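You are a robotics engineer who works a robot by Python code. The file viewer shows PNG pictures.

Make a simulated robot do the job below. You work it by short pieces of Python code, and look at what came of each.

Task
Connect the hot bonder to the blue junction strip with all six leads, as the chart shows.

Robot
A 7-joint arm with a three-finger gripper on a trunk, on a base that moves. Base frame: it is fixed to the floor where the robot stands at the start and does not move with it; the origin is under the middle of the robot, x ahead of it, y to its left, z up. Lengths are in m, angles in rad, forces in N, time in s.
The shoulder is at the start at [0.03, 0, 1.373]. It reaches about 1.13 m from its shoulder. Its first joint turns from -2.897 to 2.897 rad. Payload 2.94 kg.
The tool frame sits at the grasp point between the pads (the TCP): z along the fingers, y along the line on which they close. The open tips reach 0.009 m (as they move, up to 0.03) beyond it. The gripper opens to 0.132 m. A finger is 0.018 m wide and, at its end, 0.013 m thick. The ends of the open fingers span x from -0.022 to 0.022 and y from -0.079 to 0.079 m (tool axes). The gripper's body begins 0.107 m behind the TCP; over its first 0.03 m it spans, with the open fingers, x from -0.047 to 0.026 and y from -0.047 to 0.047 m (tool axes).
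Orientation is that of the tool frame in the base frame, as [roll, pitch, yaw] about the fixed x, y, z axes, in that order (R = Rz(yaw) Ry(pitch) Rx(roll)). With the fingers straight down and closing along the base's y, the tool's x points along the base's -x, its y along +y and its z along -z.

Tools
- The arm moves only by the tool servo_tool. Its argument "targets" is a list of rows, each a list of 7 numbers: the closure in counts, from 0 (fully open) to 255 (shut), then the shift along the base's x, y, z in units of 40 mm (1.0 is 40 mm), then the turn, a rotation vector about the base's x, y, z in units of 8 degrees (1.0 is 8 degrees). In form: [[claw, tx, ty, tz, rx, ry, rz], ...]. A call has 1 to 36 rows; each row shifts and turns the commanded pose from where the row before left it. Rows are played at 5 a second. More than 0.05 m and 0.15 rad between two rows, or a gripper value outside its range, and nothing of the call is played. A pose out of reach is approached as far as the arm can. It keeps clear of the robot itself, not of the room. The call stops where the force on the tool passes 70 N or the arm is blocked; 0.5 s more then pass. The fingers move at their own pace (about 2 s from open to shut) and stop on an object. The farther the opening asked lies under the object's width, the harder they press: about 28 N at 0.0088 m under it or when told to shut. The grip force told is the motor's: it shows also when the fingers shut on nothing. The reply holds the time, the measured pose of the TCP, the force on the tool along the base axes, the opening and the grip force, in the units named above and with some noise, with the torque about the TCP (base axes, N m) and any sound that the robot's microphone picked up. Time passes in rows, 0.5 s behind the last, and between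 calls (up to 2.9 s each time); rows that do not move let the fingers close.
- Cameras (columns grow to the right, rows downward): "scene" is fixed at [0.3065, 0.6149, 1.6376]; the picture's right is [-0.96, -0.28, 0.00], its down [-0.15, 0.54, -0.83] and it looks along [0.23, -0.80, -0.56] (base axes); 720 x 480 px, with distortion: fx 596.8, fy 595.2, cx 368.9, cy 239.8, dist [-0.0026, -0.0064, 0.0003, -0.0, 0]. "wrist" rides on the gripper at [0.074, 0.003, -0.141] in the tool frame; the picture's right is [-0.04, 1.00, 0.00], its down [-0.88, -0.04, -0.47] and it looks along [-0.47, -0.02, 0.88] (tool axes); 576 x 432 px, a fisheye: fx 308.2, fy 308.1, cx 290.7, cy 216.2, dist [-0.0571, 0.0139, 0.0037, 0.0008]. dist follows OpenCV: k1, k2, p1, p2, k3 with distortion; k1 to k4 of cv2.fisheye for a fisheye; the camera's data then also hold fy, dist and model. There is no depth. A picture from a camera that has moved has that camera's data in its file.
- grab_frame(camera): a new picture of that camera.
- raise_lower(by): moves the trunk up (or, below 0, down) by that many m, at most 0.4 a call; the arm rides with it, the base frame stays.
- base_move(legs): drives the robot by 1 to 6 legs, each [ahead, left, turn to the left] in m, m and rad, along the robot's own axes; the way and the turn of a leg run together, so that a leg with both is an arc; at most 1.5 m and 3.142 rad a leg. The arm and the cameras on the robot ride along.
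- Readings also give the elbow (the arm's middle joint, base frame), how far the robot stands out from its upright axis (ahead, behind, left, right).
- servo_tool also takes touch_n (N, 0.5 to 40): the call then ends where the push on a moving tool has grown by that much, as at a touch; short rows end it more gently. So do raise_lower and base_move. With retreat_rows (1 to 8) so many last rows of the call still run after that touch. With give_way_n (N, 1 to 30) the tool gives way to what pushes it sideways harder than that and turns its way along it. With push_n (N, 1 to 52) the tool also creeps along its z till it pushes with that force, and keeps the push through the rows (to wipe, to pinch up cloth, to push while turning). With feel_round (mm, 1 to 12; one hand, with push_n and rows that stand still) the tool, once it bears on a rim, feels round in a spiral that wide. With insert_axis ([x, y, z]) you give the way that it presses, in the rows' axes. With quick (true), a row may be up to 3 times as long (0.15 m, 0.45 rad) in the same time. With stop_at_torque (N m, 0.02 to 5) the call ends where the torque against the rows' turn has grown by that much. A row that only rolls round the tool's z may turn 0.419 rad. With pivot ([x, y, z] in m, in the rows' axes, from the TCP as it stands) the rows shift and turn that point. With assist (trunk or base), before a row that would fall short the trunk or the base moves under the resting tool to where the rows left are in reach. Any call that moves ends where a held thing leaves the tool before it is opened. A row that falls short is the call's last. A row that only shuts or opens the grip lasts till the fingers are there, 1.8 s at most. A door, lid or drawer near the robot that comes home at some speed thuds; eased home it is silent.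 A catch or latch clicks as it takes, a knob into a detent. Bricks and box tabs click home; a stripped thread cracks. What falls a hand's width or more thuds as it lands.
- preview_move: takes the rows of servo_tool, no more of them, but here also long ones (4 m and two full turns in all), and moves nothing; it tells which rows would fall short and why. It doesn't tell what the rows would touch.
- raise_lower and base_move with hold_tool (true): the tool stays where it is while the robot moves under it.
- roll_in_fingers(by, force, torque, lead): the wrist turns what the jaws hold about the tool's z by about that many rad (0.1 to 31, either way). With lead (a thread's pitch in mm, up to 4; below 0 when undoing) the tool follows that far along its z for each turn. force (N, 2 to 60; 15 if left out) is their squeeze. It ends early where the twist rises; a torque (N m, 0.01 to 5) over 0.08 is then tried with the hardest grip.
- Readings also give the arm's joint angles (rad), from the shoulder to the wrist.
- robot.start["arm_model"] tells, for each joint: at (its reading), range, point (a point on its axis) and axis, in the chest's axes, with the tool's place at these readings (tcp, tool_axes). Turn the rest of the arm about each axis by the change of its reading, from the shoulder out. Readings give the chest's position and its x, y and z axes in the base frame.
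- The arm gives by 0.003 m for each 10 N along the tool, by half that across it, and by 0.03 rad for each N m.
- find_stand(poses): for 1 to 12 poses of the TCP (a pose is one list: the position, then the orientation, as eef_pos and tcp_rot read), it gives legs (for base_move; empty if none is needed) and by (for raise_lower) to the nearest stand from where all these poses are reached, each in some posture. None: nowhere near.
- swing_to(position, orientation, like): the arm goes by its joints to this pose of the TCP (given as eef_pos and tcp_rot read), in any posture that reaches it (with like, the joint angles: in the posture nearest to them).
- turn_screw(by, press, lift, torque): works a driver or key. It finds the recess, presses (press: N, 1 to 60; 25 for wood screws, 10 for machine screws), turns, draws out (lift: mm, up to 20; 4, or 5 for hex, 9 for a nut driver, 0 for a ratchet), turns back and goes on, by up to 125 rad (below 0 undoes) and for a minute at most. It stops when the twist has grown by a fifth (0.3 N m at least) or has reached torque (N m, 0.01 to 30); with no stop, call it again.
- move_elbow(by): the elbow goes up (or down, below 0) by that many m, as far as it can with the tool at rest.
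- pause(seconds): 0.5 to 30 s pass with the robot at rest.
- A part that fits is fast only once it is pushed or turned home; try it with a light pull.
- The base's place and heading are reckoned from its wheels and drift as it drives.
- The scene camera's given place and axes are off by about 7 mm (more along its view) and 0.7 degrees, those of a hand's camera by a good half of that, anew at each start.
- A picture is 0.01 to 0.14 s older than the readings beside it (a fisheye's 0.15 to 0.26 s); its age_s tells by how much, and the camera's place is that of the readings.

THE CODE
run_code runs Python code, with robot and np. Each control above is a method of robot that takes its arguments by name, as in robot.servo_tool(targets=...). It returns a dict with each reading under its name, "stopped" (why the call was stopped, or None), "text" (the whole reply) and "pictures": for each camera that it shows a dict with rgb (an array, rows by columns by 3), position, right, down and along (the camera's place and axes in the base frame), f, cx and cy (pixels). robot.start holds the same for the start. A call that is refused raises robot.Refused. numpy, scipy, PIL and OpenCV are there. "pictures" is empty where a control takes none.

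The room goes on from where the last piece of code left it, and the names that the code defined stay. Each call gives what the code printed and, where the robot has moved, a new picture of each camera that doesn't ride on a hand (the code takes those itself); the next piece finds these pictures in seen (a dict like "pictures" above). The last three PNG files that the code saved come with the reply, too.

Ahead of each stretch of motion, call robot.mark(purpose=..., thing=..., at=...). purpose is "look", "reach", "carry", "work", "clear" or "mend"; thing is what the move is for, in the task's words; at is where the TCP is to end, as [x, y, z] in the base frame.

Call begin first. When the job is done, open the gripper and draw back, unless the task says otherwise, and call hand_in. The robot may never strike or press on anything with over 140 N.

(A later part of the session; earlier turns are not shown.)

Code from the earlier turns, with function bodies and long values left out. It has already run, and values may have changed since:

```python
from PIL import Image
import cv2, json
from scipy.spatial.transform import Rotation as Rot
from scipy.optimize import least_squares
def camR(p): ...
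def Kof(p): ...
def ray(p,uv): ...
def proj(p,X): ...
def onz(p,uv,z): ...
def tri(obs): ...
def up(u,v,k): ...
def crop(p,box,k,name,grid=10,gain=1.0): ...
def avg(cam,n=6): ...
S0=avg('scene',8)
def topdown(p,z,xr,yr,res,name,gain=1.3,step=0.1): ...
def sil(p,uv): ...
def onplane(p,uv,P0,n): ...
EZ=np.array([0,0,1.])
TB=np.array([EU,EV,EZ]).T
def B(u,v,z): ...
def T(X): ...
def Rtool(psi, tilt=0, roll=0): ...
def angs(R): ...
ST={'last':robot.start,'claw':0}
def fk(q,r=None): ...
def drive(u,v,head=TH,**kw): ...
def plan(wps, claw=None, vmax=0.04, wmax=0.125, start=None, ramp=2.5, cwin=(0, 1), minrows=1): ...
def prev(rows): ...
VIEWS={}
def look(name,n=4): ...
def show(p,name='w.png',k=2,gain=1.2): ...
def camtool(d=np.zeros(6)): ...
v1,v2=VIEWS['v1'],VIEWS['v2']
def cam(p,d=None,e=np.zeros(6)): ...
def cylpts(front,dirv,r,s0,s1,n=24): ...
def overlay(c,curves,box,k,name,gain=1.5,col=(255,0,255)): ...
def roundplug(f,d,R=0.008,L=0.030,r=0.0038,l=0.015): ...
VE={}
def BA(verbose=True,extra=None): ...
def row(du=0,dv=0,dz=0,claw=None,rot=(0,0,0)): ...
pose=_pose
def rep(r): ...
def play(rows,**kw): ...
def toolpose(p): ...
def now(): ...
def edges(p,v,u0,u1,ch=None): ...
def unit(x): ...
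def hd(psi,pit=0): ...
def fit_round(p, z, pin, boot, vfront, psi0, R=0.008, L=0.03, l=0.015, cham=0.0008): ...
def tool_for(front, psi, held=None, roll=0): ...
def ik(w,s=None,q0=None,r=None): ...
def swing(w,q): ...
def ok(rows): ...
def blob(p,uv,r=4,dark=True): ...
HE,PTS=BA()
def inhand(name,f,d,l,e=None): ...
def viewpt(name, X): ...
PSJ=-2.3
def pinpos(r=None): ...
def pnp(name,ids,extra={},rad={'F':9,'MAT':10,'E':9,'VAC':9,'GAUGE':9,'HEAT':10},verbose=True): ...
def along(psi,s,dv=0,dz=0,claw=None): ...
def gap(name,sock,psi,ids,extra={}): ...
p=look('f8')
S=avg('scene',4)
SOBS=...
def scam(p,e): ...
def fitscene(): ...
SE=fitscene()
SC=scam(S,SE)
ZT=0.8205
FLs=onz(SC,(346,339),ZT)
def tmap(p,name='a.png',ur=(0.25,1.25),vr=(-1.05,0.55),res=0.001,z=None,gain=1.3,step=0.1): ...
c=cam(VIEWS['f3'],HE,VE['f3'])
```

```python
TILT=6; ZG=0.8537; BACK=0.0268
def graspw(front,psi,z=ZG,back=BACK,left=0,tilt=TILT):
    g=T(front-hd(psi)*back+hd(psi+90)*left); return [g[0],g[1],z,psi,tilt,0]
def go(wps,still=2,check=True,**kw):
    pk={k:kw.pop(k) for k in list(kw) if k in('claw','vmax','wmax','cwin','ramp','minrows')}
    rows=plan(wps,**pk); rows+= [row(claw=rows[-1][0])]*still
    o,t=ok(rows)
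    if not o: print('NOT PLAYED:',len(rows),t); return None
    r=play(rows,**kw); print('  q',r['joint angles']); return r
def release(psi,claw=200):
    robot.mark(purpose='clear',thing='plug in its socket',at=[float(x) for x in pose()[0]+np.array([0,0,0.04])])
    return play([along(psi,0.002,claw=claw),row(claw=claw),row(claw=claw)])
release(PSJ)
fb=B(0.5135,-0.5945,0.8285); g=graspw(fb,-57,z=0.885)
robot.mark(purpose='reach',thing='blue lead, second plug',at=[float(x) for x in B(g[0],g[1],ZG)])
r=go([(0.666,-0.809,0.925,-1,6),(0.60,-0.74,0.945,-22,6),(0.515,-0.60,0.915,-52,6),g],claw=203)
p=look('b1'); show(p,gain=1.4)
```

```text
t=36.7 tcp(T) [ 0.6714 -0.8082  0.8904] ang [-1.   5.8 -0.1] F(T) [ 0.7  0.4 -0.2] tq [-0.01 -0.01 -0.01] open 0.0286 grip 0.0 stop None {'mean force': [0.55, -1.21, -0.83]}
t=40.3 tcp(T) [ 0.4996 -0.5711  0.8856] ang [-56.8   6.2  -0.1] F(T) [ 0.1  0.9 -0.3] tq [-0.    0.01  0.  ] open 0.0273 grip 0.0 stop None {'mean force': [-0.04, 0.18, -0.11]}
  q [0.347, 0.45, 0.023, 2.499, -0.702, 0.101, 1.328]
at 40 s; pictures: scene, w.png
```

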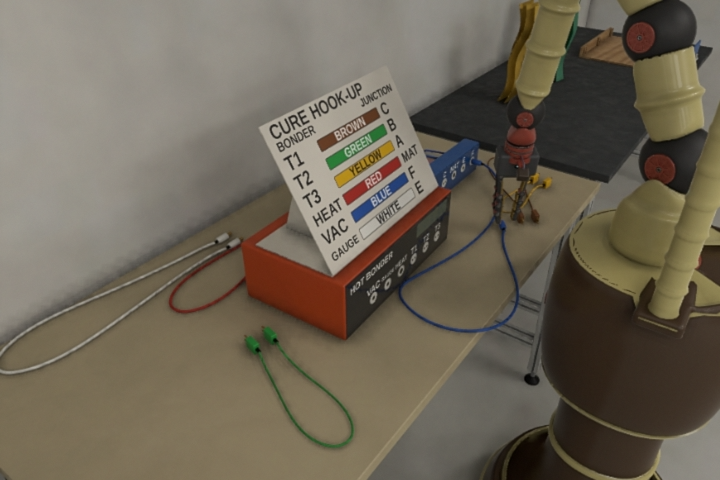

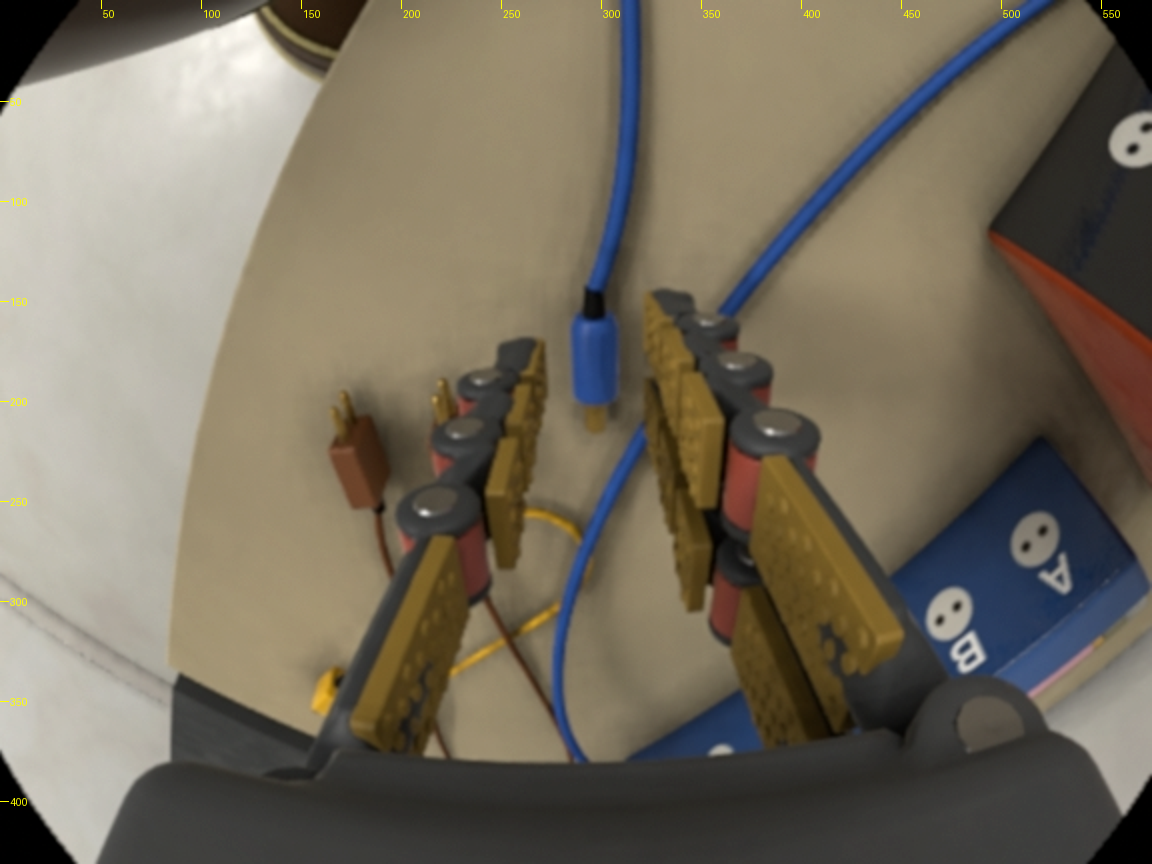

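```python
print(ST['last']['elbow'])
r=robot.move_elbow(by=-0.07); rep(r); print(r['joint angles'],r['elbow'])
p=look('b2'); crop(p,(260,120,340,240),8,'a.png',gain=1.4); crop(p,(150,180,240,270),10,'b.png',gain=1.5)
```

```text
[0.2106, -0.5931, 1.5543]
t=42.6 tcp(T) [ 0.4993 -0.5711  0.8856] ang [-56.8   6.4  -0.1] F(T) [ 0.9  0.4 -0.1] tq [-0.02  0.03  0.03] open 0.0273 grip 0.0 stop None {}
[0.347, 0.449, 0.024, 2.498, -0.705, 0.101, 1.33] [0.2074, -0.5903, 1.5532]
at 43 s; pictures: scene, a.png, b.png
```

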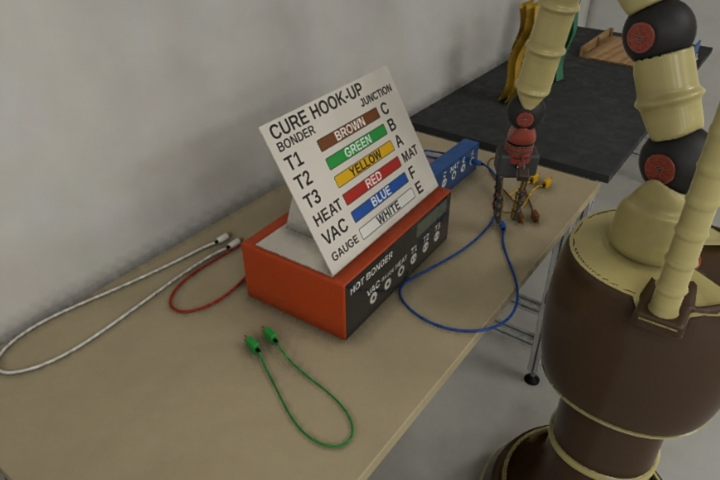

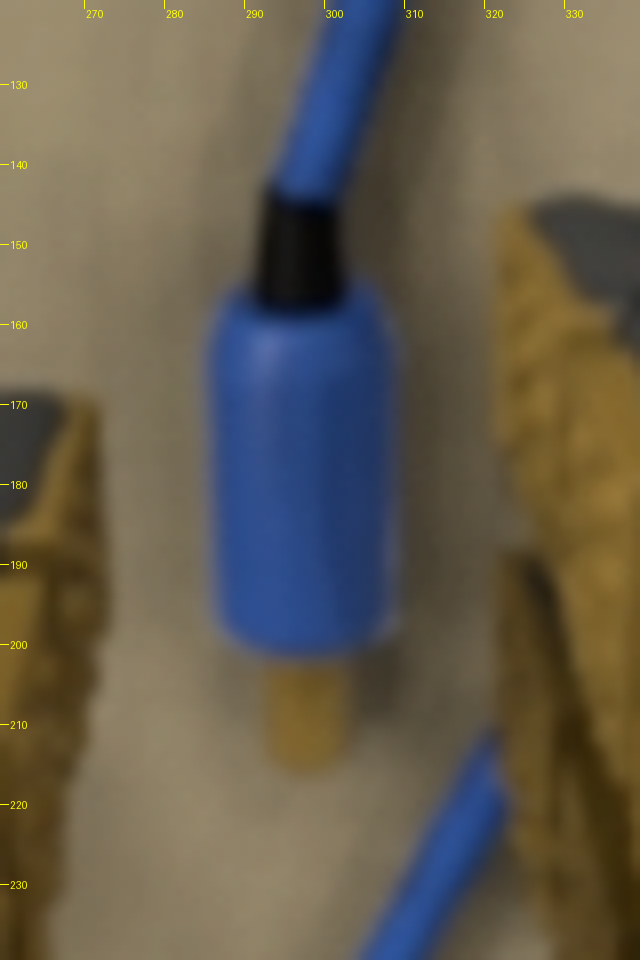

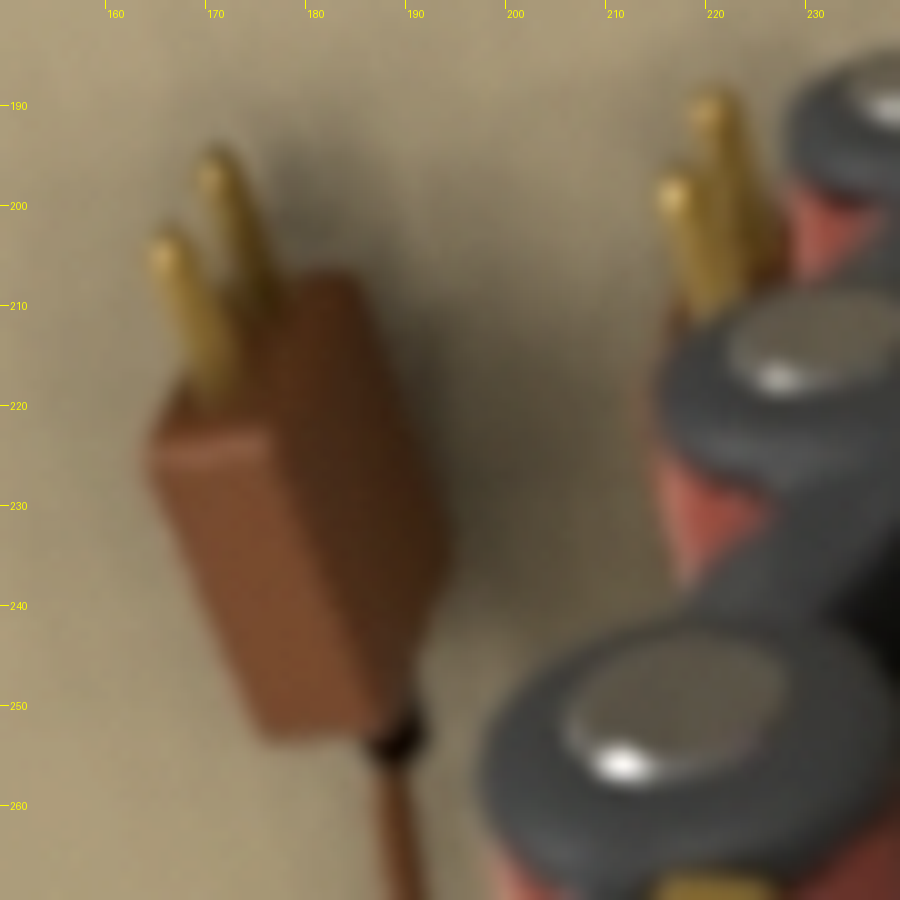

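```python
def heading(d): return float(np.degrees(np.arctan2(T(d)[1],T(d)[0])))
p=VIEWS['b2']; f,d=fit_round(p,0.8283,(298,211),(297,151),201.2,-57); print(T(f),heading(d))
g=graspw(f,heading(d)); print(np.array(g))
def fingers(w,o,zt=0.0295):
    P=B(*w[:3]); R=Rtool(*w[3:]); out=[]
    for x0,x1,s in((-.009,.009,-1),(.004,.022,1),(-.022,-.004,1)):
        out.append(np.array([[x0,s*o/2,zt],[x1,s*o/2,zt],[x1,s*(o/2+.013),zt],[x0,s*(o/2+.013),zt],[x0,s*o/2,zt]])@R.T+P)
    return out
overlay(cam(p),roundplug(f,d)+fingers(g,0.026),(240,110,380,260),6,'a.png')
for uv in [(365,152),(340,182),(320,214),(305,242)]: print(T(onz(cam(p),uv,ZT+0.003)))
print(T(fingers(g,0.026)[2]))
```

```text
[ 0.5157 -0.5957  0.8283] -57.387418909984795
[  0.5012  -0.5731   0.8537 -57.3874   6.       0.    ]
[ 0.5376 -0.5446  0.8235]
[ 0.5365 -0.5728  0.8235]
[ 0.5397 -0.6027  0.8235]
[ 0.5447 -0.6313  0.8235]
[[ 0.5256 -0.5871  0.8267]
 [ 0.516  -0.572   0.8248]
 [ 0.5269 -0.565   0.8248]
 [ 0.5366 -0.5801  0.8267]
 [ 0.5256 -0.5871  0.8267]]
at 43 s; pictures: a.png
```

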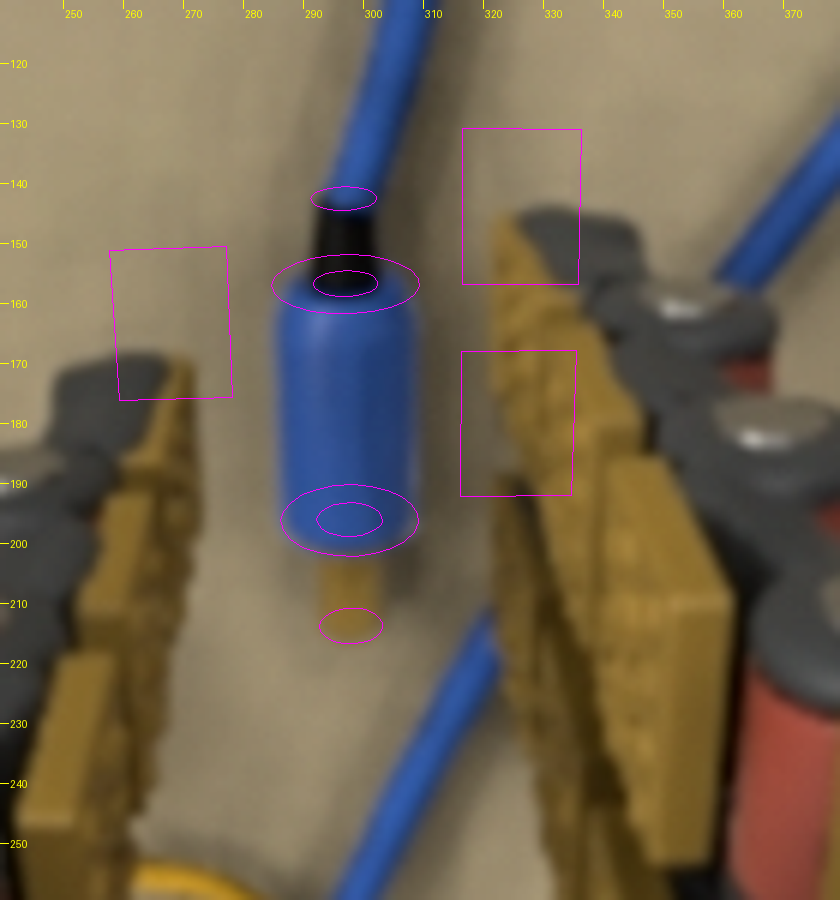

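```python
def grip(): return play([row(claw=255),row(claw=255)])
r=go([g],claw=209,vmax=0.012,still=0)
if r and abs(T(r['wrist_force'])[2])<4: grip()
p=look('b3'); crop(p,(255,140,345,260),8,'a.png',gain=1.7)
```

```text
t=44.1 tcp(T) [ 0.5031 -0.5754  0.8529] ang [-57.2   6.1   0. ] F(T) [ 0.8  0.6 -0.1] tq [-0.04 -0.01  0.02] open 0.0237 grip 0.0 stop None {}
  q [0.356, 0.365, 0.335, 2.307, -0.934, 0.077, 1.562]
t=45.2 tcp(T) [ 0.5008 -0.5739  0.8531] ang [-57.2   6.1  -0. ] F(T) [-0.8 -0.9  0.1] tq [-0.01 -0.    0.01] open 0.0157 grip 28.0 stop None {'mean force': [-0.04, -0.02, -0.13]}
at 45 s; pictures: scene, a.png
```

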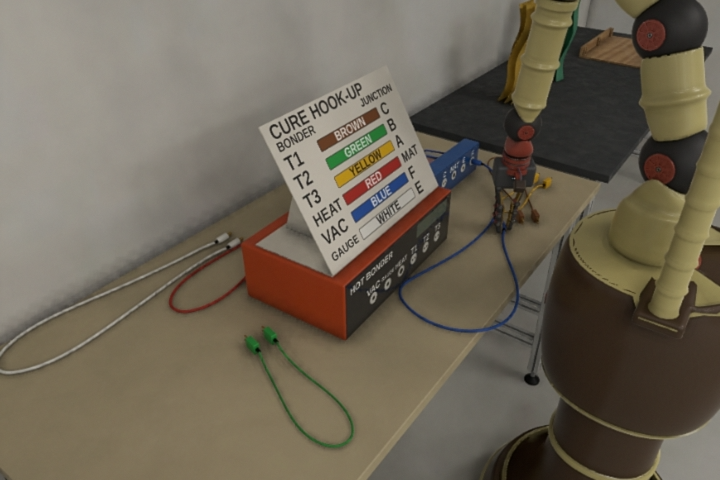

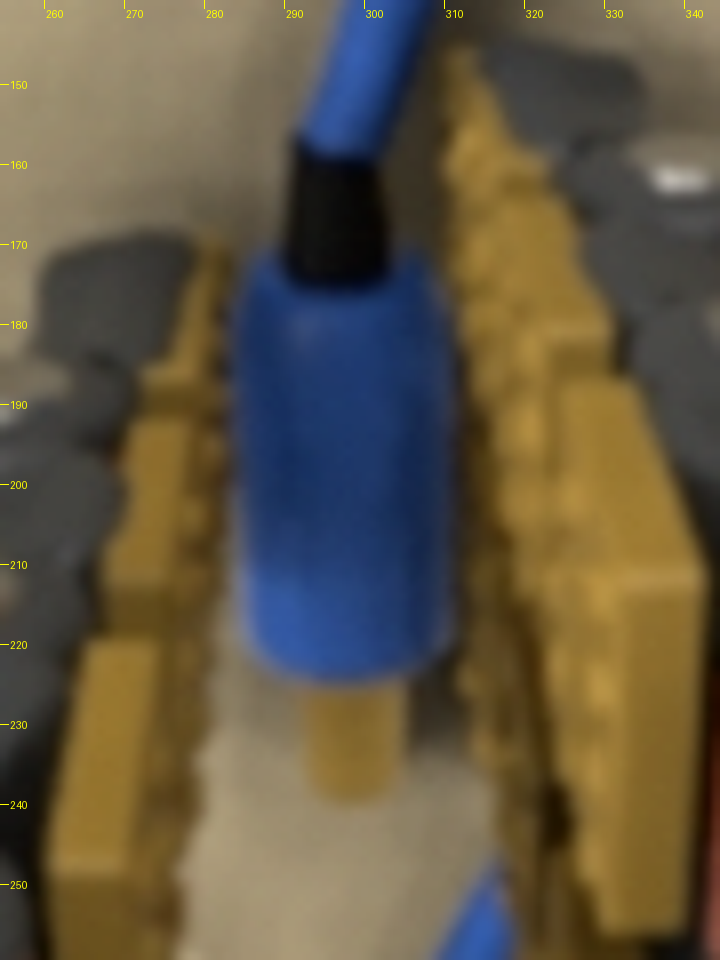

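```python
f,d=fit_round(VIEWS['b3'],0.8283,(298.8,234),(296.6,167),224.6,-57); HELD=inhand('b3',f,d,0.015); print(HELD)
PSB=-1.0
tg=tool_for(PTS['VAC']-hd(PSB)*(0.015+0.025),PSB); print(np.array(tg))
robot.mark(purpose='carry',thing='blue lead plug to bonder VAC',at=[float(x) for x in B(*tg[:3])])
r=go([(0.50,-0.565,0.885,-57,6),(0.515,-0.40,0.935,-62,6),(0.525,-0.20,0.93,-50,6),(0.525,-0.125,0.905,-18,6),tg],vmax=0.03)
p=look('b4'); show(p,gain=1.4)
```

```text
{'f': array([-0.0222,  0.0001,  0.0273]), 'd': array([-0.9943,  0.0037,  0.1068]), 'up': array([-0.1068, -0.0006, -0.9943]), 'l': 0.015}
[ 0.5409 -0.1275  0.8898 -1.2135  6.1306 -0.0338]
t=51.1 tcp(T) [ 0.5412 -0.1276  0.8905] ang [-1.6  6.1  0.1] F(T) [-0.5  0.5 -0.4] tq [ 0.02 -0.03  0.  ] open 0.0157 grip 27.9 stop None {'mean force': [-0.09, 0.14, -0.42]}
  q [-0.703, 0.539, 0.019, 2.208, -0.234, 0.295, 0.939]
at 51 s; pictures: scene, w.png
```

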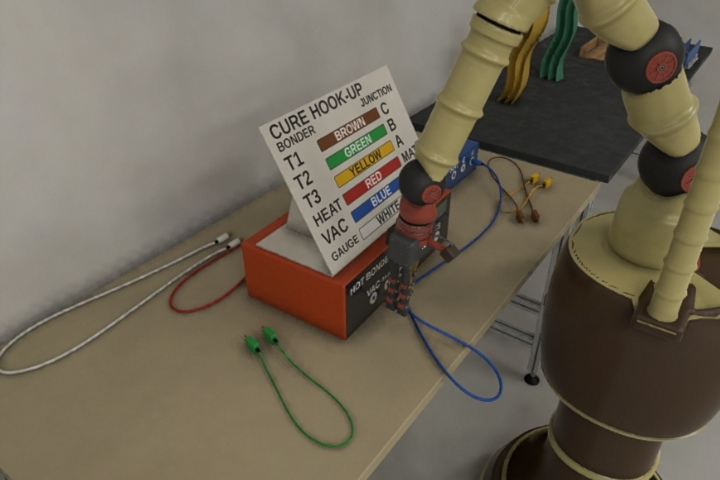

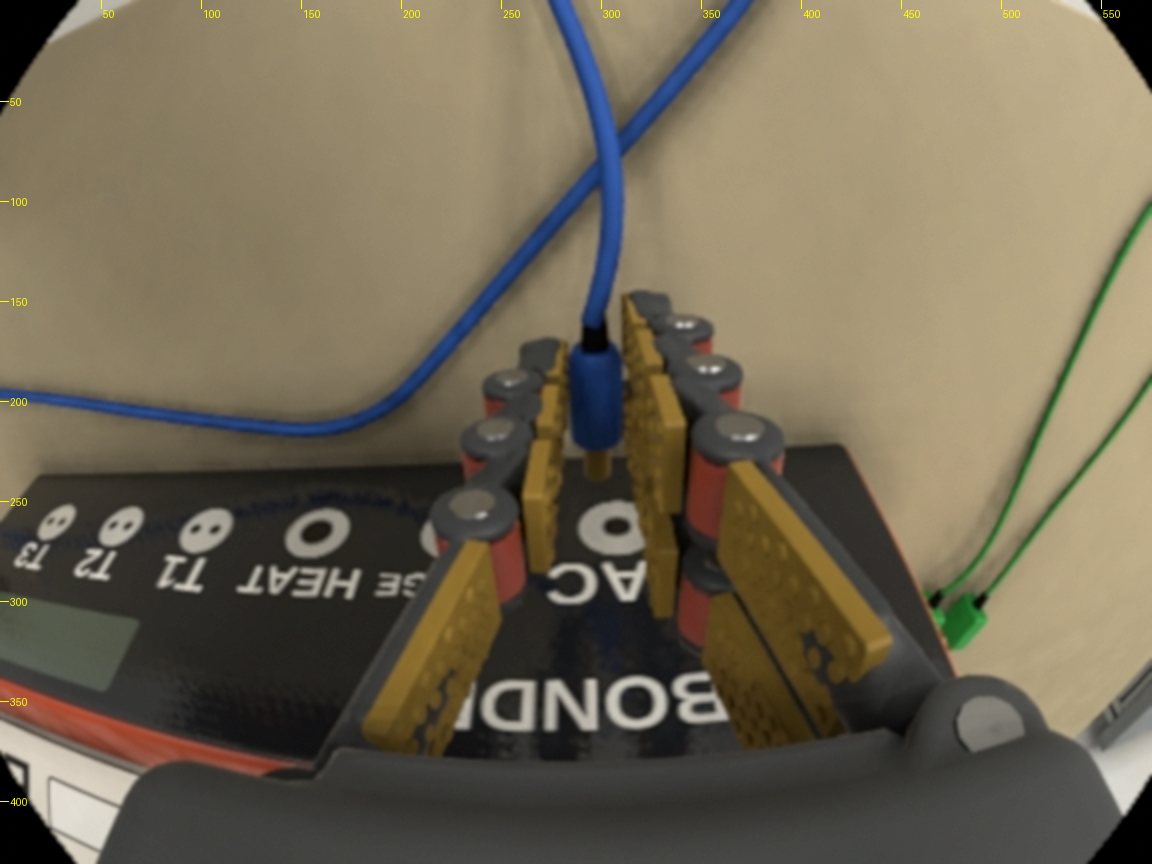

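```python
p=VIEWS['b4']; BN=['VAC','GAUGE','HEAT','T1','T2','T3']; JN=['A','B','C','MAT','E','F']; SP=0.0548
def panel(names,c0,psi,sp=SP):
    o={}
    for i,n in enumerate(names):
        o[n]=c0+hd(psi-90)*sp*i
        if n in('T1','T2','T3','A','B','C'): o[n+'_L']=o[n]+hd(psi+90)*0.0055; o[n+'_R']=o[n]-hd(psi+90)*0.0055
    return o
ob={'VAC':blob(p,(308.5,263),8),'HEAT':blob(p,(158,265.5),10),'T1_L':blob(p,(107.5,264),3),'T1_R':blob(p,(97.5,264.5),3),'T2_L':blob(p,(64.5,262),3),'T2_R':blob(p,(57,262.5),3),'T3_L':blob(p,(31,260),2),'T3_R':blob(p,(25,260.5),2)}
ob1={'T3_R':blob(VIEWS['b1'],(566.5,76.5),4),'T3_L':blob(VIEWS['b1'],(572.5,64),3)}
print(ob,ob1)
def res(x):
    o=panel(BN,B(x[0],x[1],x[2]),x[3]); c=cam(p,HE,x[4:10]); c1=cam(VIEWS['b1'],HE,x[10:16])
    return np.concatenate([[(x[2]-0.865)/0.0005],x[4:]/np.array(([.0005]*3+[.002]*3)*2)]+[(proj(c,o[n])-uv)/0.25 for n,uv in ob.items()]+[(proj(c1,o[n])-uv)/0.5 for n,uv in ob1.items()])
s=least_squares(res,np.r_[0.606,-0.125,0.865,-1,np.zeros(12)],x_scale=[.001]*3+[.1]+[.001]*12); print(s.x,np.round(s.fun,1))
PSB=s.x[3]; PTS.update(panel(BN,B(*s.x[:3]),PSB)); VE['b4']=s.x[4:10]
PTS.update(panel(JN,PTS['A'],PSJ,0.05473)); print({n:T(PTS[n]) for n in BN+JN})
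crop(p,(255,140,345,290),7,'a.png',gain=1.5)
```

```text
{'VAC': (307.95, 262.79), 'HEAT': (157.84, 265.56), 'T1_L': (107.07, 264.26), 'T1_R': (97.35, 263.98), 'T2_L': (63.55, 262.44), 'T2_R': (56.11, 262.1), 'T3_L': (30.46, 260.47), 'T3_R': (24.65, 260.21)} {'T3_R': (565.94, 73.96), 'T3_L': (573.11, 63.1)}
[ 0.6031 -0.1238  0.8657 -0.6018  0.0001 -0.0004 -0.0008  0.003  -0.0003  0.0004 -0.0001  0.0004  0.0001  0.0003 -0.0002  0.0011] [ 1.3  0.1 -0.8 -1.5  1.5 -0.1  0.2 -0.1  0.8  0.2  0.2 -0.1  0.6 -0.6 -0.1 -0.2 -0.2  0.1  0.4  0.   0.1  0.   0.1  0.3 -0.2  0.  -0.1  0.7 -0.6
  0.4 -0.3 -0.1 -0.2]
{'VAC': array([ 0.6031, -0.1238,  0.8657]), 'GAUGE': array([ 0.6026, -0.1786,  0.8657]), 'HEAT': array([ 0.602 , -0.2334,  0.8657]), 'T1': array([ 0.6014, -0.2882,  0.8657]), 'T2': array([ 0.6008, -0.343 ,  0.8657]), 'T3': array([ 0.6003, -0.3978,  0.8657]), 'A': array([ 0.7083, -0.5356,  0.8652]), 'B': array([ 0.7061, -0.5903,  0.8652]), 'C': array([ 0.7039, -0.645 ,  0.8652]), 'MAT': array([ 0.7017, -0.6996,  0.8652]), 'E': array([ 0.6995, -0.7543,  0.8652]), 'F': array([ 0.6973, -0.809 ,  0.8652])}
at 51 s; pictures: a.png
```

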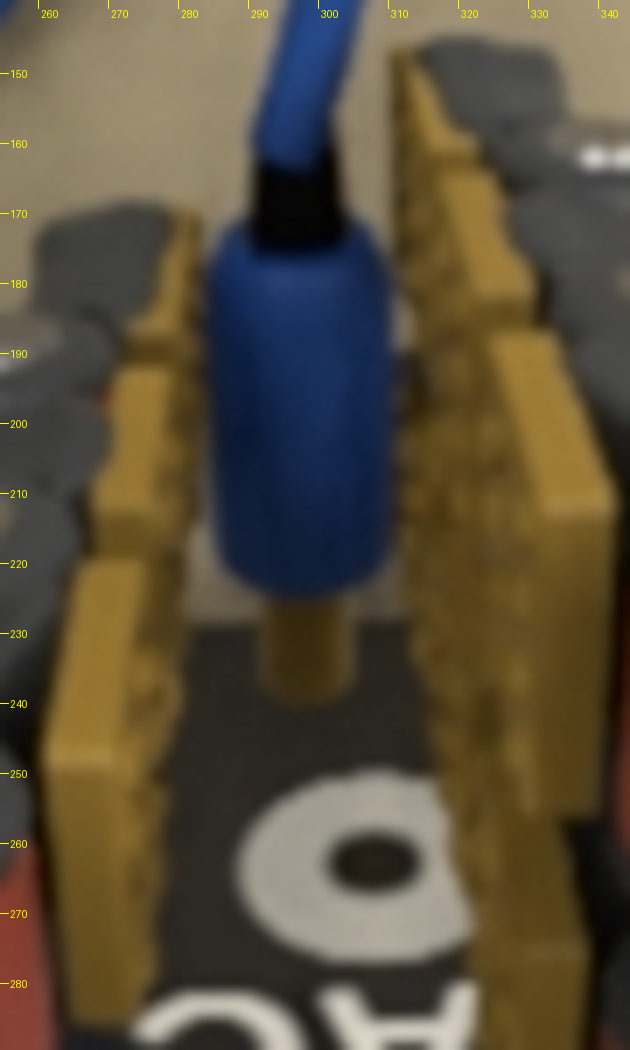

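```python
def pnp(name,ids,extra={},verbose=True):
    rad={'F':9,'MAT':10,'E':9,'VAC':9,'GAUGE':9,'HEAT':10}
    p=VIEWS[name]; ob=dict(extra); sg={n:0.6 for n in extra}
    for n in ids:
        uv=proj(cam(p),PTS[n])
        if not(6<uv[0]<569 and 6<uv[1]<425) or np.hypot(uv[0]-290,uv[1]-216)>315: continue
        b=blob(p,uv,rad.get(n,3))
        if np.hypot(*(np.array(b)-uv))<5: ob[n]=b; sg[n]=0.25
    def res(e):
        c=cam(p,HE,e); return np.concatenate([e/np.array([.001]*3+[.003]*3)]+[(proj(c,PTS[n])-uv)/sg[n] for n,uv in ob.items()])
    while True:
        e=least_squares(res,np.zeros(6),x_scale=0.001,loss='soft_l1').x
        er={n:np.hypot(*(proj(cam(p,HE,e),PTS[n])-uv)) for n,uv in ob.items() if n not in extra}
        if er and max(er.values())>0.9: n=max(er,key=er.get); print('drop',n); del ob[n]
        else: break
    e=least_squares(res,e,x_scale=0.001).x; VE[name]=e; p['ob']=ob
    if verbose: print('pnp',name,'dP',np.round(T(e[:3])*1000,1),'dR',np.round(np.degrees(T(e[3:])),2),{n:np.round(proj(cam(p,HE,e),PTS[n])-uv,1).tolist() for n,uv in ob.items()})
    P,R=toolpose(p); return P+e[:3],Rot.from_rotvec(e[3:]).as_matrix()@R
f,d=fit_round(VIEWS['b3'],0.8283,(298.5,234),(297.0,167),224.6,-57); HELD=inhand('b3',f,d,0.015)
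Vv=viewpt('b4',PTS['VAC']); print(T(Vv)); Vv=Vv-EZ*0.0004
tg=tool_for(Vv-hd(PSB)*(0.015+0.003),PSB)
r=go([tg],vmax=0.01)
p=look('b5'); P,R=gap('b5','VAC',PSB,['HEAT','T1_L','T1_R','T2_L','T2_R'])
overlay(cam(p,HE,VE['b5']),roundplug(P+R@HELD['f'],R@HELD['d'])+cylpts(PTS['VAC'],hd(PSB),0.0045,0,0)+cylpts(PTS['VAC'],hd(PSB),0.013,0,0),(265,190,335,270),11,'a.png')
```

```text
[ 0.603  -0.1235  0.8665]
t=52.3 tcp(T) [ 0.5606 -0.1241  0.89  ] ang [-0.4  6.   0. ] F(T) [ 0.3 -0.   0. ] tq [-0.02 -0.03  0.  ] open 0.0157 grip 27.6 stop None {'mean force': [-0.14, -0.14, -0.1]}
  q [-0.684, 0.564, 0.009, 2.162, -0.204, 0.325, 0.871]
pnp b5 dP [ 0.4 -0.7  0.6] dR [ 0.02 -0.02 -0.03] {'HEAT': [-0.0, 0.0], 'T1_L': [0.0, 0.1], 'T1_R': [-0.1, 0.0], 'T2_L': [0.0, -0.1], 'T2_R': [0.1, -0.1]}
front face: along -17.2, left -1.3, up 0.1 mm dir [-0.8 -0.1]
at 52 s; pictures: scene, a.png
```

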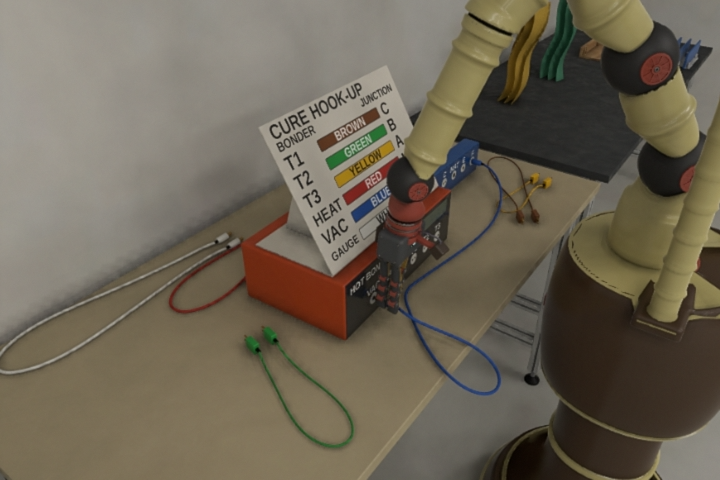

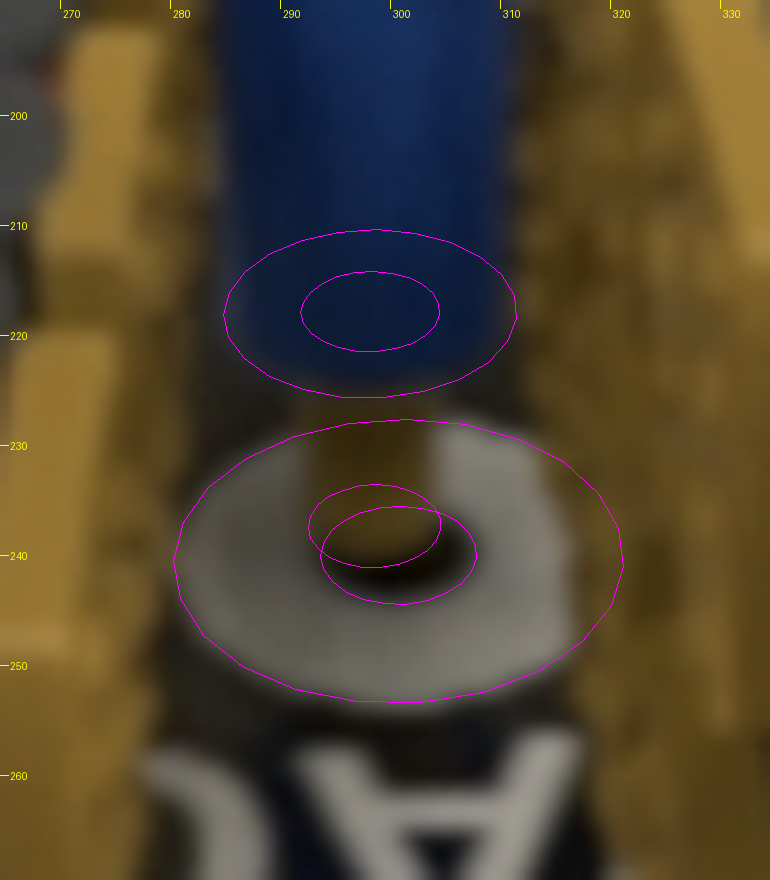

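```python
def insert(sock,psi,P,R,press=0.0065,guard=7):
    dd=PTS[sock]-(P+R@HELD['f']); s=dd@hd(psi); lv=dd@hd(psi+90); dz=dd[2]
    robot.mark(purpose='work',thing='plug into '+sock,at=[float(x) for x in pose()[0]+dd])
    n=4; e=s-0.0055-0.0005
    r=play([along(psi,0.0005,lv,dz)]+[along(psi,e*k) for k in (0.13,0.17,0.2,0.25,0.25)],touch_n=guard)
    if r['stopped']: return False
    tot=0.0055+press
    r=play([along(psi,tot*k) for k in (0.25,0.25,0.2,0.15,0.15)]+[row()]*2)
    return 'snap' in str(r.get('heard')) or 'click' in str(r.get('heard'))
def tug(psi,target=4.5):
    F=np.array(ST['last']['mean force'])@hd(psi); s=(target-F)/2300
    r=play([along(psi,-s/3)]*3+[row()]*2); return r['wrist_force']@hd(psi)
okk=insert('VAC',PSB,P,R); print(okk)
p=look('b6'); gap('b6','VAC',PSB,['HEAT','T1_L','T1_R','T2_L','T2_R'])
if okk:
    print('pull',tug(PSB)); p=look('b7'); gap('b7','VAC',PSB,['HEAT','T1_L','T1_R','T2_L','T2_R'])
crop(p,(255,140,345,290),7,'a.png',gain=2)
```

```text
t=53.9 tcp(T) [ 0.5698 -0.1212  0.8909] ang [-0.3  6.   0. ] F(T) [-2.7 -0.4  1.5] tq [-0.04  0.02  0.01] open 0.0157 grip 27.8 stop None {}
t=55.4 tcp(T) [ 0.5782 -0.1227  0.8902] ang [-0.1  5.2 -0.2] F(T) [-16.7   2.5   3.5] tq [0.09 0.21 0.15] open 0.0157 grip 28.2 stop None {'mean force': [-15.53, 7.12, 2.95], 'heard': 'snap'}
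True
pnp b6 dP [ 0.6 -0.9  0.7] dR [ 0.05 -0.02 -0.08] {'HEAT': [-0.1, 0.1], 'T1_L': [0.1, -0.0], 'T1_R': [-0.1, 0.0], 'T2_L': [-0.0, -0.0], 'T2_R': [0.0, -0.1]}
front face: along 0.2, left 0.1, up 0.0 mm dir [-0.4 -0.9]
t=56.5 tcp(T) [ 0.5778 -0.1226  0.8897] ang [-0.5  6.1 -0. ] F(T) [ 6.  -1.4 -2.3] tq [-0.05 -0.05 -0.02] open 0.0157 grip 27.9 stop None {'mean force': [4.21, -2.38, -1.99]}
pull 5.996297763151692
pnp b7 dP [ 1.  -1.   0.4] dR [ 0.04 -0.02  0.1 ] {'HEAT': [-0.1, 0.0], 'T1_L': [-0.0, -0.0], 'T1_R': [-0.0, 0.0], 'T2_L': [0.2, -0.0], 'T2_R': [0.0, 0.0]}
front face: along 0.6, left 0.1, up -0.4 mm dir [-0.7 -0. ]
at 57 s; pictures: scene, a.png
```

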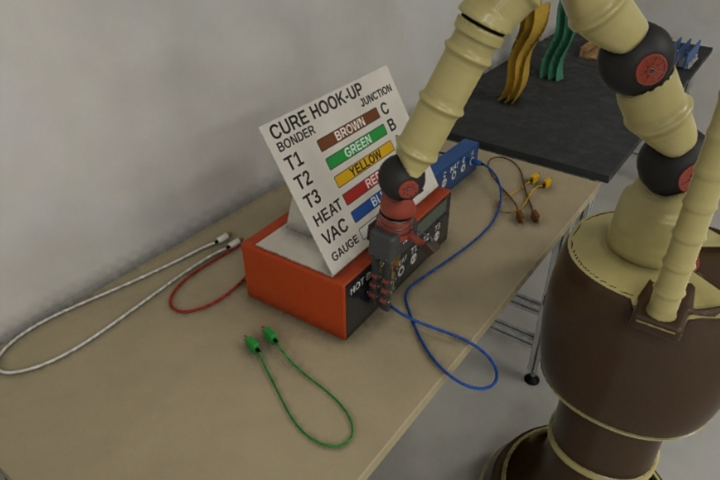

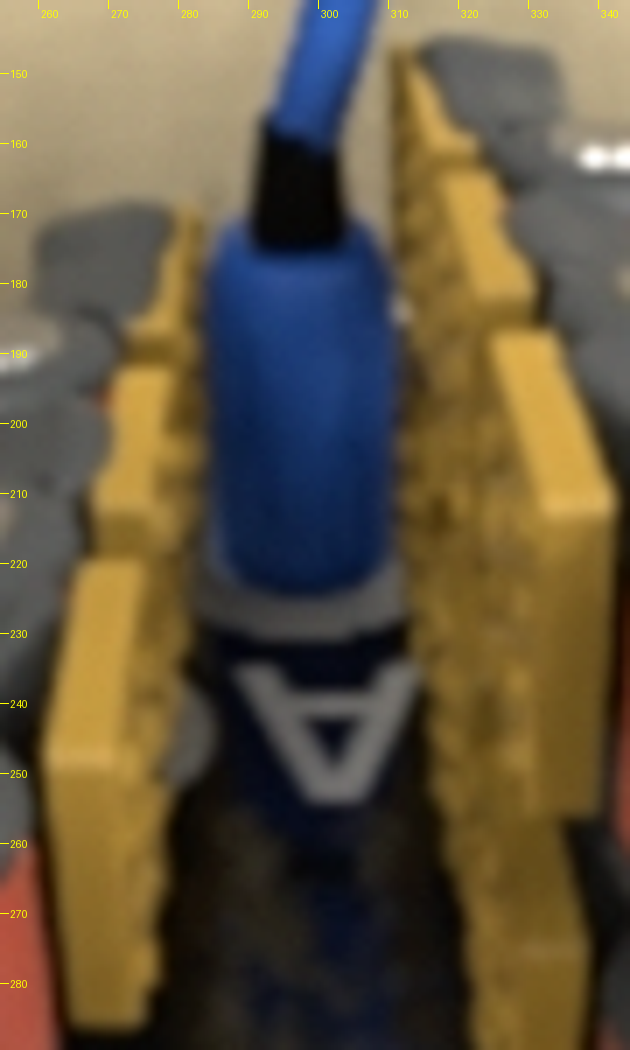

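```python
SOBS.update({'VAC':(373,297.3),'GAUGE':(387.3,283.5),'HEAT':(400.5,270.3),'T1':(413.2,258),'T2':(425,246.5),'T3':(436.3,235.7)}); SE=fitscene()
def scene(n=6): return scam(avg('scene',n),SE)
SC=scene(); tmap(SC,ur=(0.2,0.85),vr=(-1.05,0.25),res=0.0009); crop(SC,(440,130,570,260),8,'b.png',gain=1.4)
```

```text
scene [ 0.001  -0.0043 -0.0037 -0.0064  0.0059 -0.0158] [-0.1 -0.1  0.2  0.1  0.3  0.2  0.1  0.3 -0.4 -0.2 -0.3  0.1  0.2 -0.6  0.   0.2 -0.1  0.1  0.1  0.2 -0.   0.1  0.1  0.  -0.  -0.2]
at 57 s; pictures: a.png, b.png
```

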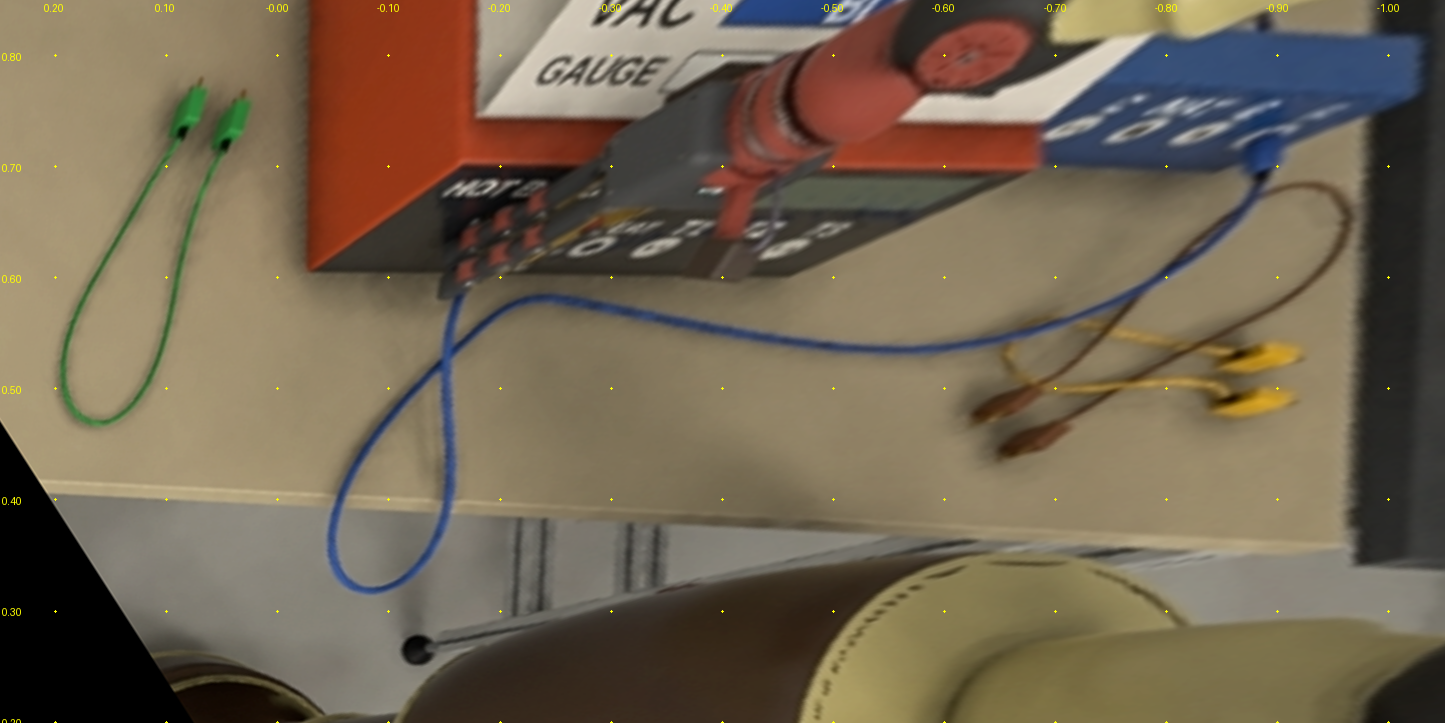

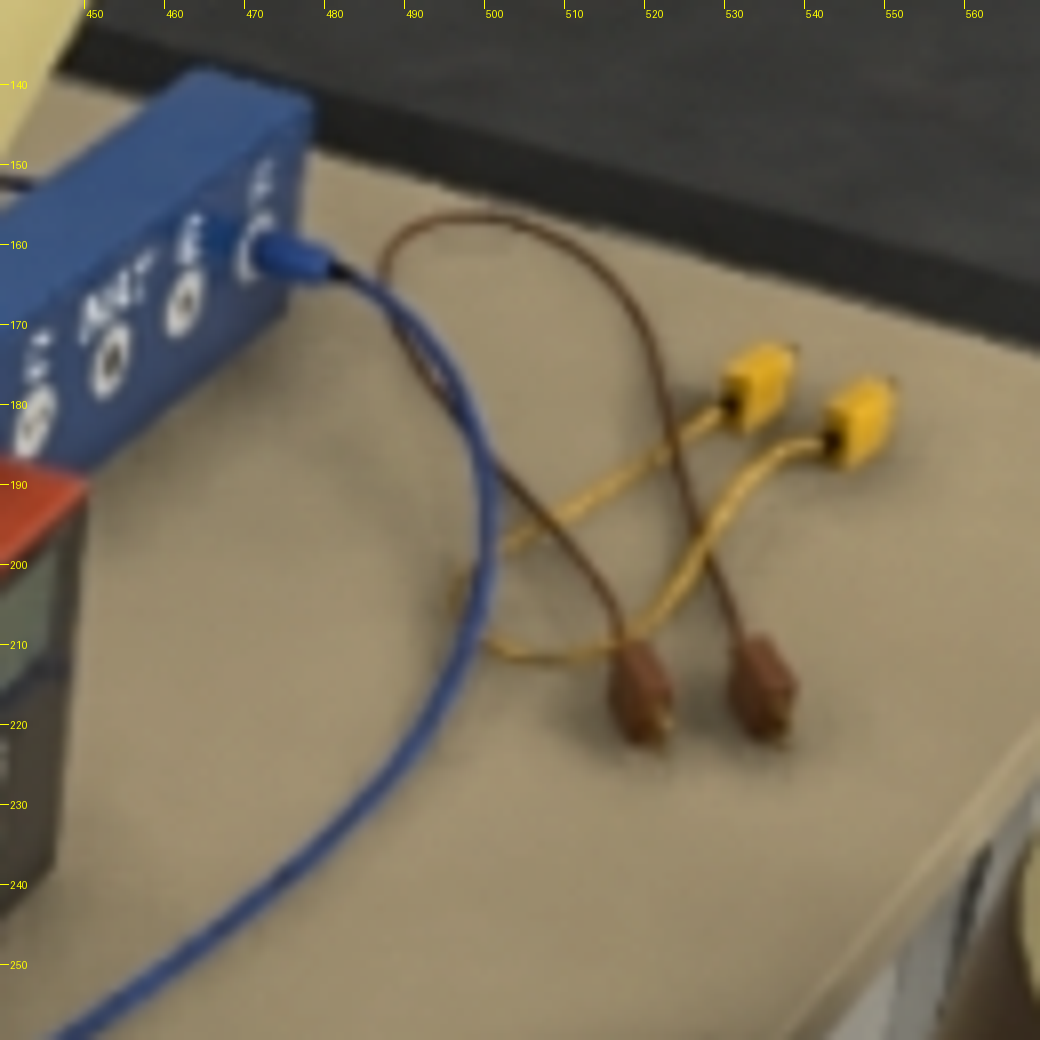

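```python
def tframe(psi,roll,pit=0):
    d=hd(psi,pit); l=hd(psi+90); upv=np.cross(d,l); Rr=Rot.from_rotvec(d*np.radians(roll)).as_matrix(); return np.array([d,Rr@l,Rr@upv]).T
TD=dict(W=0.024,H=0.012,L=0.030,l=0.014)
def tplug(f,A,D=None):
    D=D or TD; W,H,L,l=D['W']/2,D['H']/2,D['L'],D['l']; cu=[]
    ring=np.array([[0,W,H],[0,-W,H],[0,-W,-H],[0,W,-H],[0,W,H]])
    cu+=[ring,ring-[L,0,0]]+[np.array([q,q-[L,0,0]]) for q in ring[:4]]
    for s in(1,-1):
        cu+=[np.array([[0,s*.0055+k*.002,0],[l,s*.0055+k*.002,0]]) for k in(-1,1)]+[np.array([[l,s*.0055-.002,0],[l,s*.0055+.002,0]])]
    cu+=[np.array([[-L,0,0],[-L-.01,0,0]])]
    return [c@A.T+f for c in cu]
c=cam(VIEWS['b2'])
def res(x):
    u,v,psi,W,H,L,l=x; A=tframe(psi,90); f=B(u,v,ZT+W/2); W/=2;H/=2
    pts=[((0,W,H),(176.7,222.5)),((0,W,-H),(163.8,224)),((-L,W,-H),(175.8,254)),((-L,W,H),(188.5,253)),((0,-W,H),(185.3,206)),((-L,-W,H),(194.5,235)),((l-.002,.0055,0),(166.2,205)),((l-.002,-.0055,0),(171.2,197.2))]
    return np.concatenate([proj(c,A@np.array(q)+f)-uv for q,uv in pts])
s=least_squares(res,[0.45,-0.66,120,0.024,0.012,0.03,0.014],x_scale=[.001,.001,1,.001,.001,.001,.001]); print(s.x,np.round(s.fun,1))
B2=s.x[:3]; TD=dict(W=s.x[3],H=s.x[4],L=s.x[5],l=s.x[6])
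t1=onz(c,(217,199),ZT+TD['W']/2+.0055); t2=onz(c,(220.7,191),ZT+TD['W']/2-.0055); bt=onz(cam(v2,HE,VE['v2']),(252.5,318.5),ZT+TD['W']/2)
print(T(t1),T(t2),T(bt),heading((t1+t2)/2-bt))
ps=heading((t1+t2)/2-bt); f1=(t1+t2)/2-hd(ps)*(TD['l']-.002); print(T(f1))
overlay(c,tplug(B(B2[0],B2[1],ZT+TD['W']/2),tframe(B2[2],90))+tplug(f1,tframe(ps,90)),(150,180,260,270),9,'a.png')
overlay(cam(v2,HE,VE['v2']),tplug(f1,tframe(ps,90)),(200,270,290,350),9,'b.png')
```

```text
[  0.4433  -0.6555 127.6697   0.0221   0.0112   0.029    0.0146] [-0.3  0.3 -0.5  0.1  0.  -0.4 -0.1 -0.1 -0.6  0.1  0.6  0.3  0.6 -0.1  0.3 -0.2]
[ 0.4668 -0.6215  0.837 ] [ 0.4672 -0.6214  0.826 ] [ 0.499  -0.6632  0.8315] 127.47279332798145
[ 0.4746 -0.6314  0.8315]
at 57 s; pictures: a.png, b.png
```

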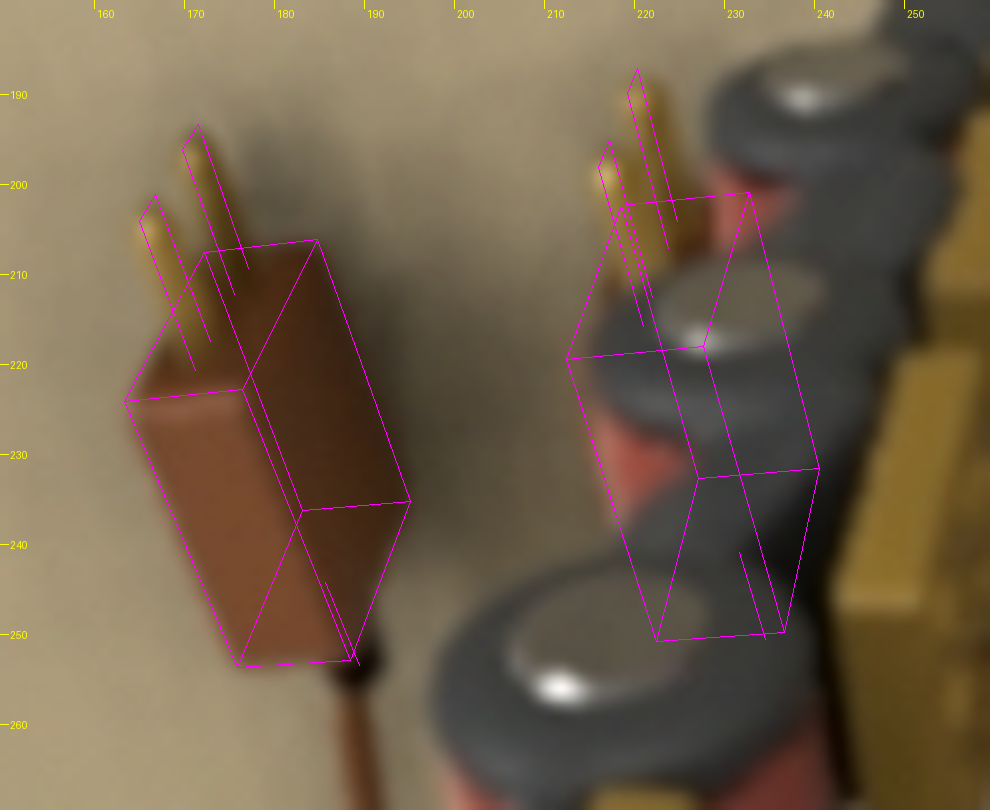

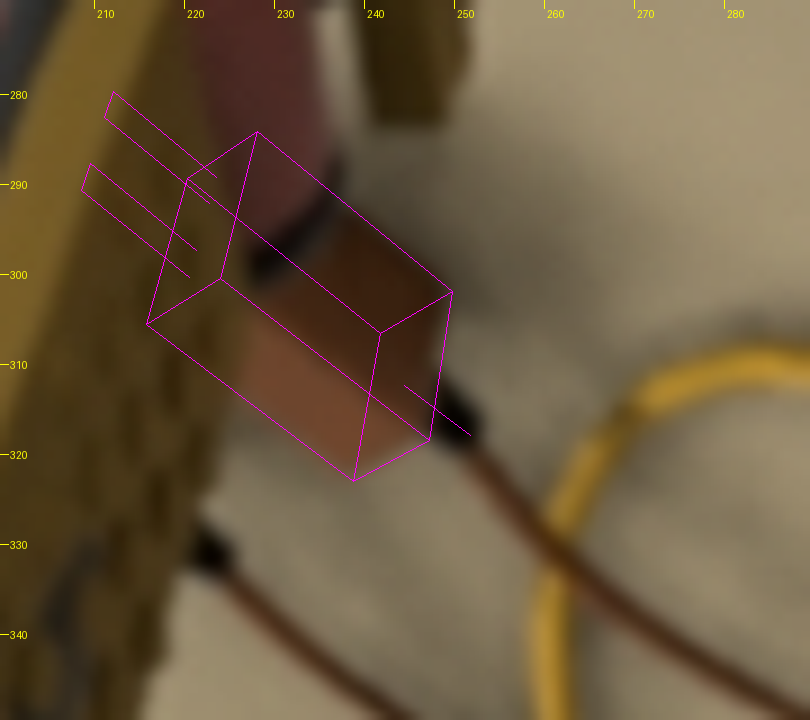

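```python
TD=dict(W=0.0222,H=0.0115,L=0.0298,l=0.0145)
def cl(o): return float(np.interp(o,[0,0.0237,0.0273,0.0286,0.0311,0.0335,0.132],[255,209,203,200,196,190,0]))
release(PSB)
f1=B(0.4750,-0.6312,ZT+0.011); ps1=127.5
g=graspw(f1,ps1,z=0.892,left=0.00575+0.004-0.019)
robot.mark(purpose='reach',thing='brown lead plug',at=[float(x) for x in B(g[0],g[1],ZG+0.0135)])
r=go([(0.572,-0.123,0.925,0,6),(0.535,-0.22,0.95,25,6),(0.50,-0.52,0.945,100,6),(g[0],g[1]+0.004,0.915,ps1-2,6),g],claw=cl(0.038),vmax=0.042,wmax=0.14)
p=look('c1'); show(p,gain=1.4)
```

```text
t=57.5 tcp(T) [ 0.5768 -0.1223  0.8893] ang [-0.5  6.1 -0.1] F(T) [-1.  -0.2 -0.2] tq [-0.03  0.01  0.04] open 0.0289 grip 0.2 stop None {'mean force': [0.23, -0.12, 0.15]}
t=63.1 tcp(T) [ 0.4981 -0.6474  0.8932] ang [128.    6.1  -0. ] F(T) [-0.2 -0.2  0.7] tq [-0.01 -0.01  0.03] open 0.0381 grip 0.2 stop None {'mean force': [0.07, 0.01, -0.45]}
  q [0.588, 0.391, 0.215, 2.171, 0.079, 0.466, -2.908]
at 63 s; pictures: scene, w.png
```

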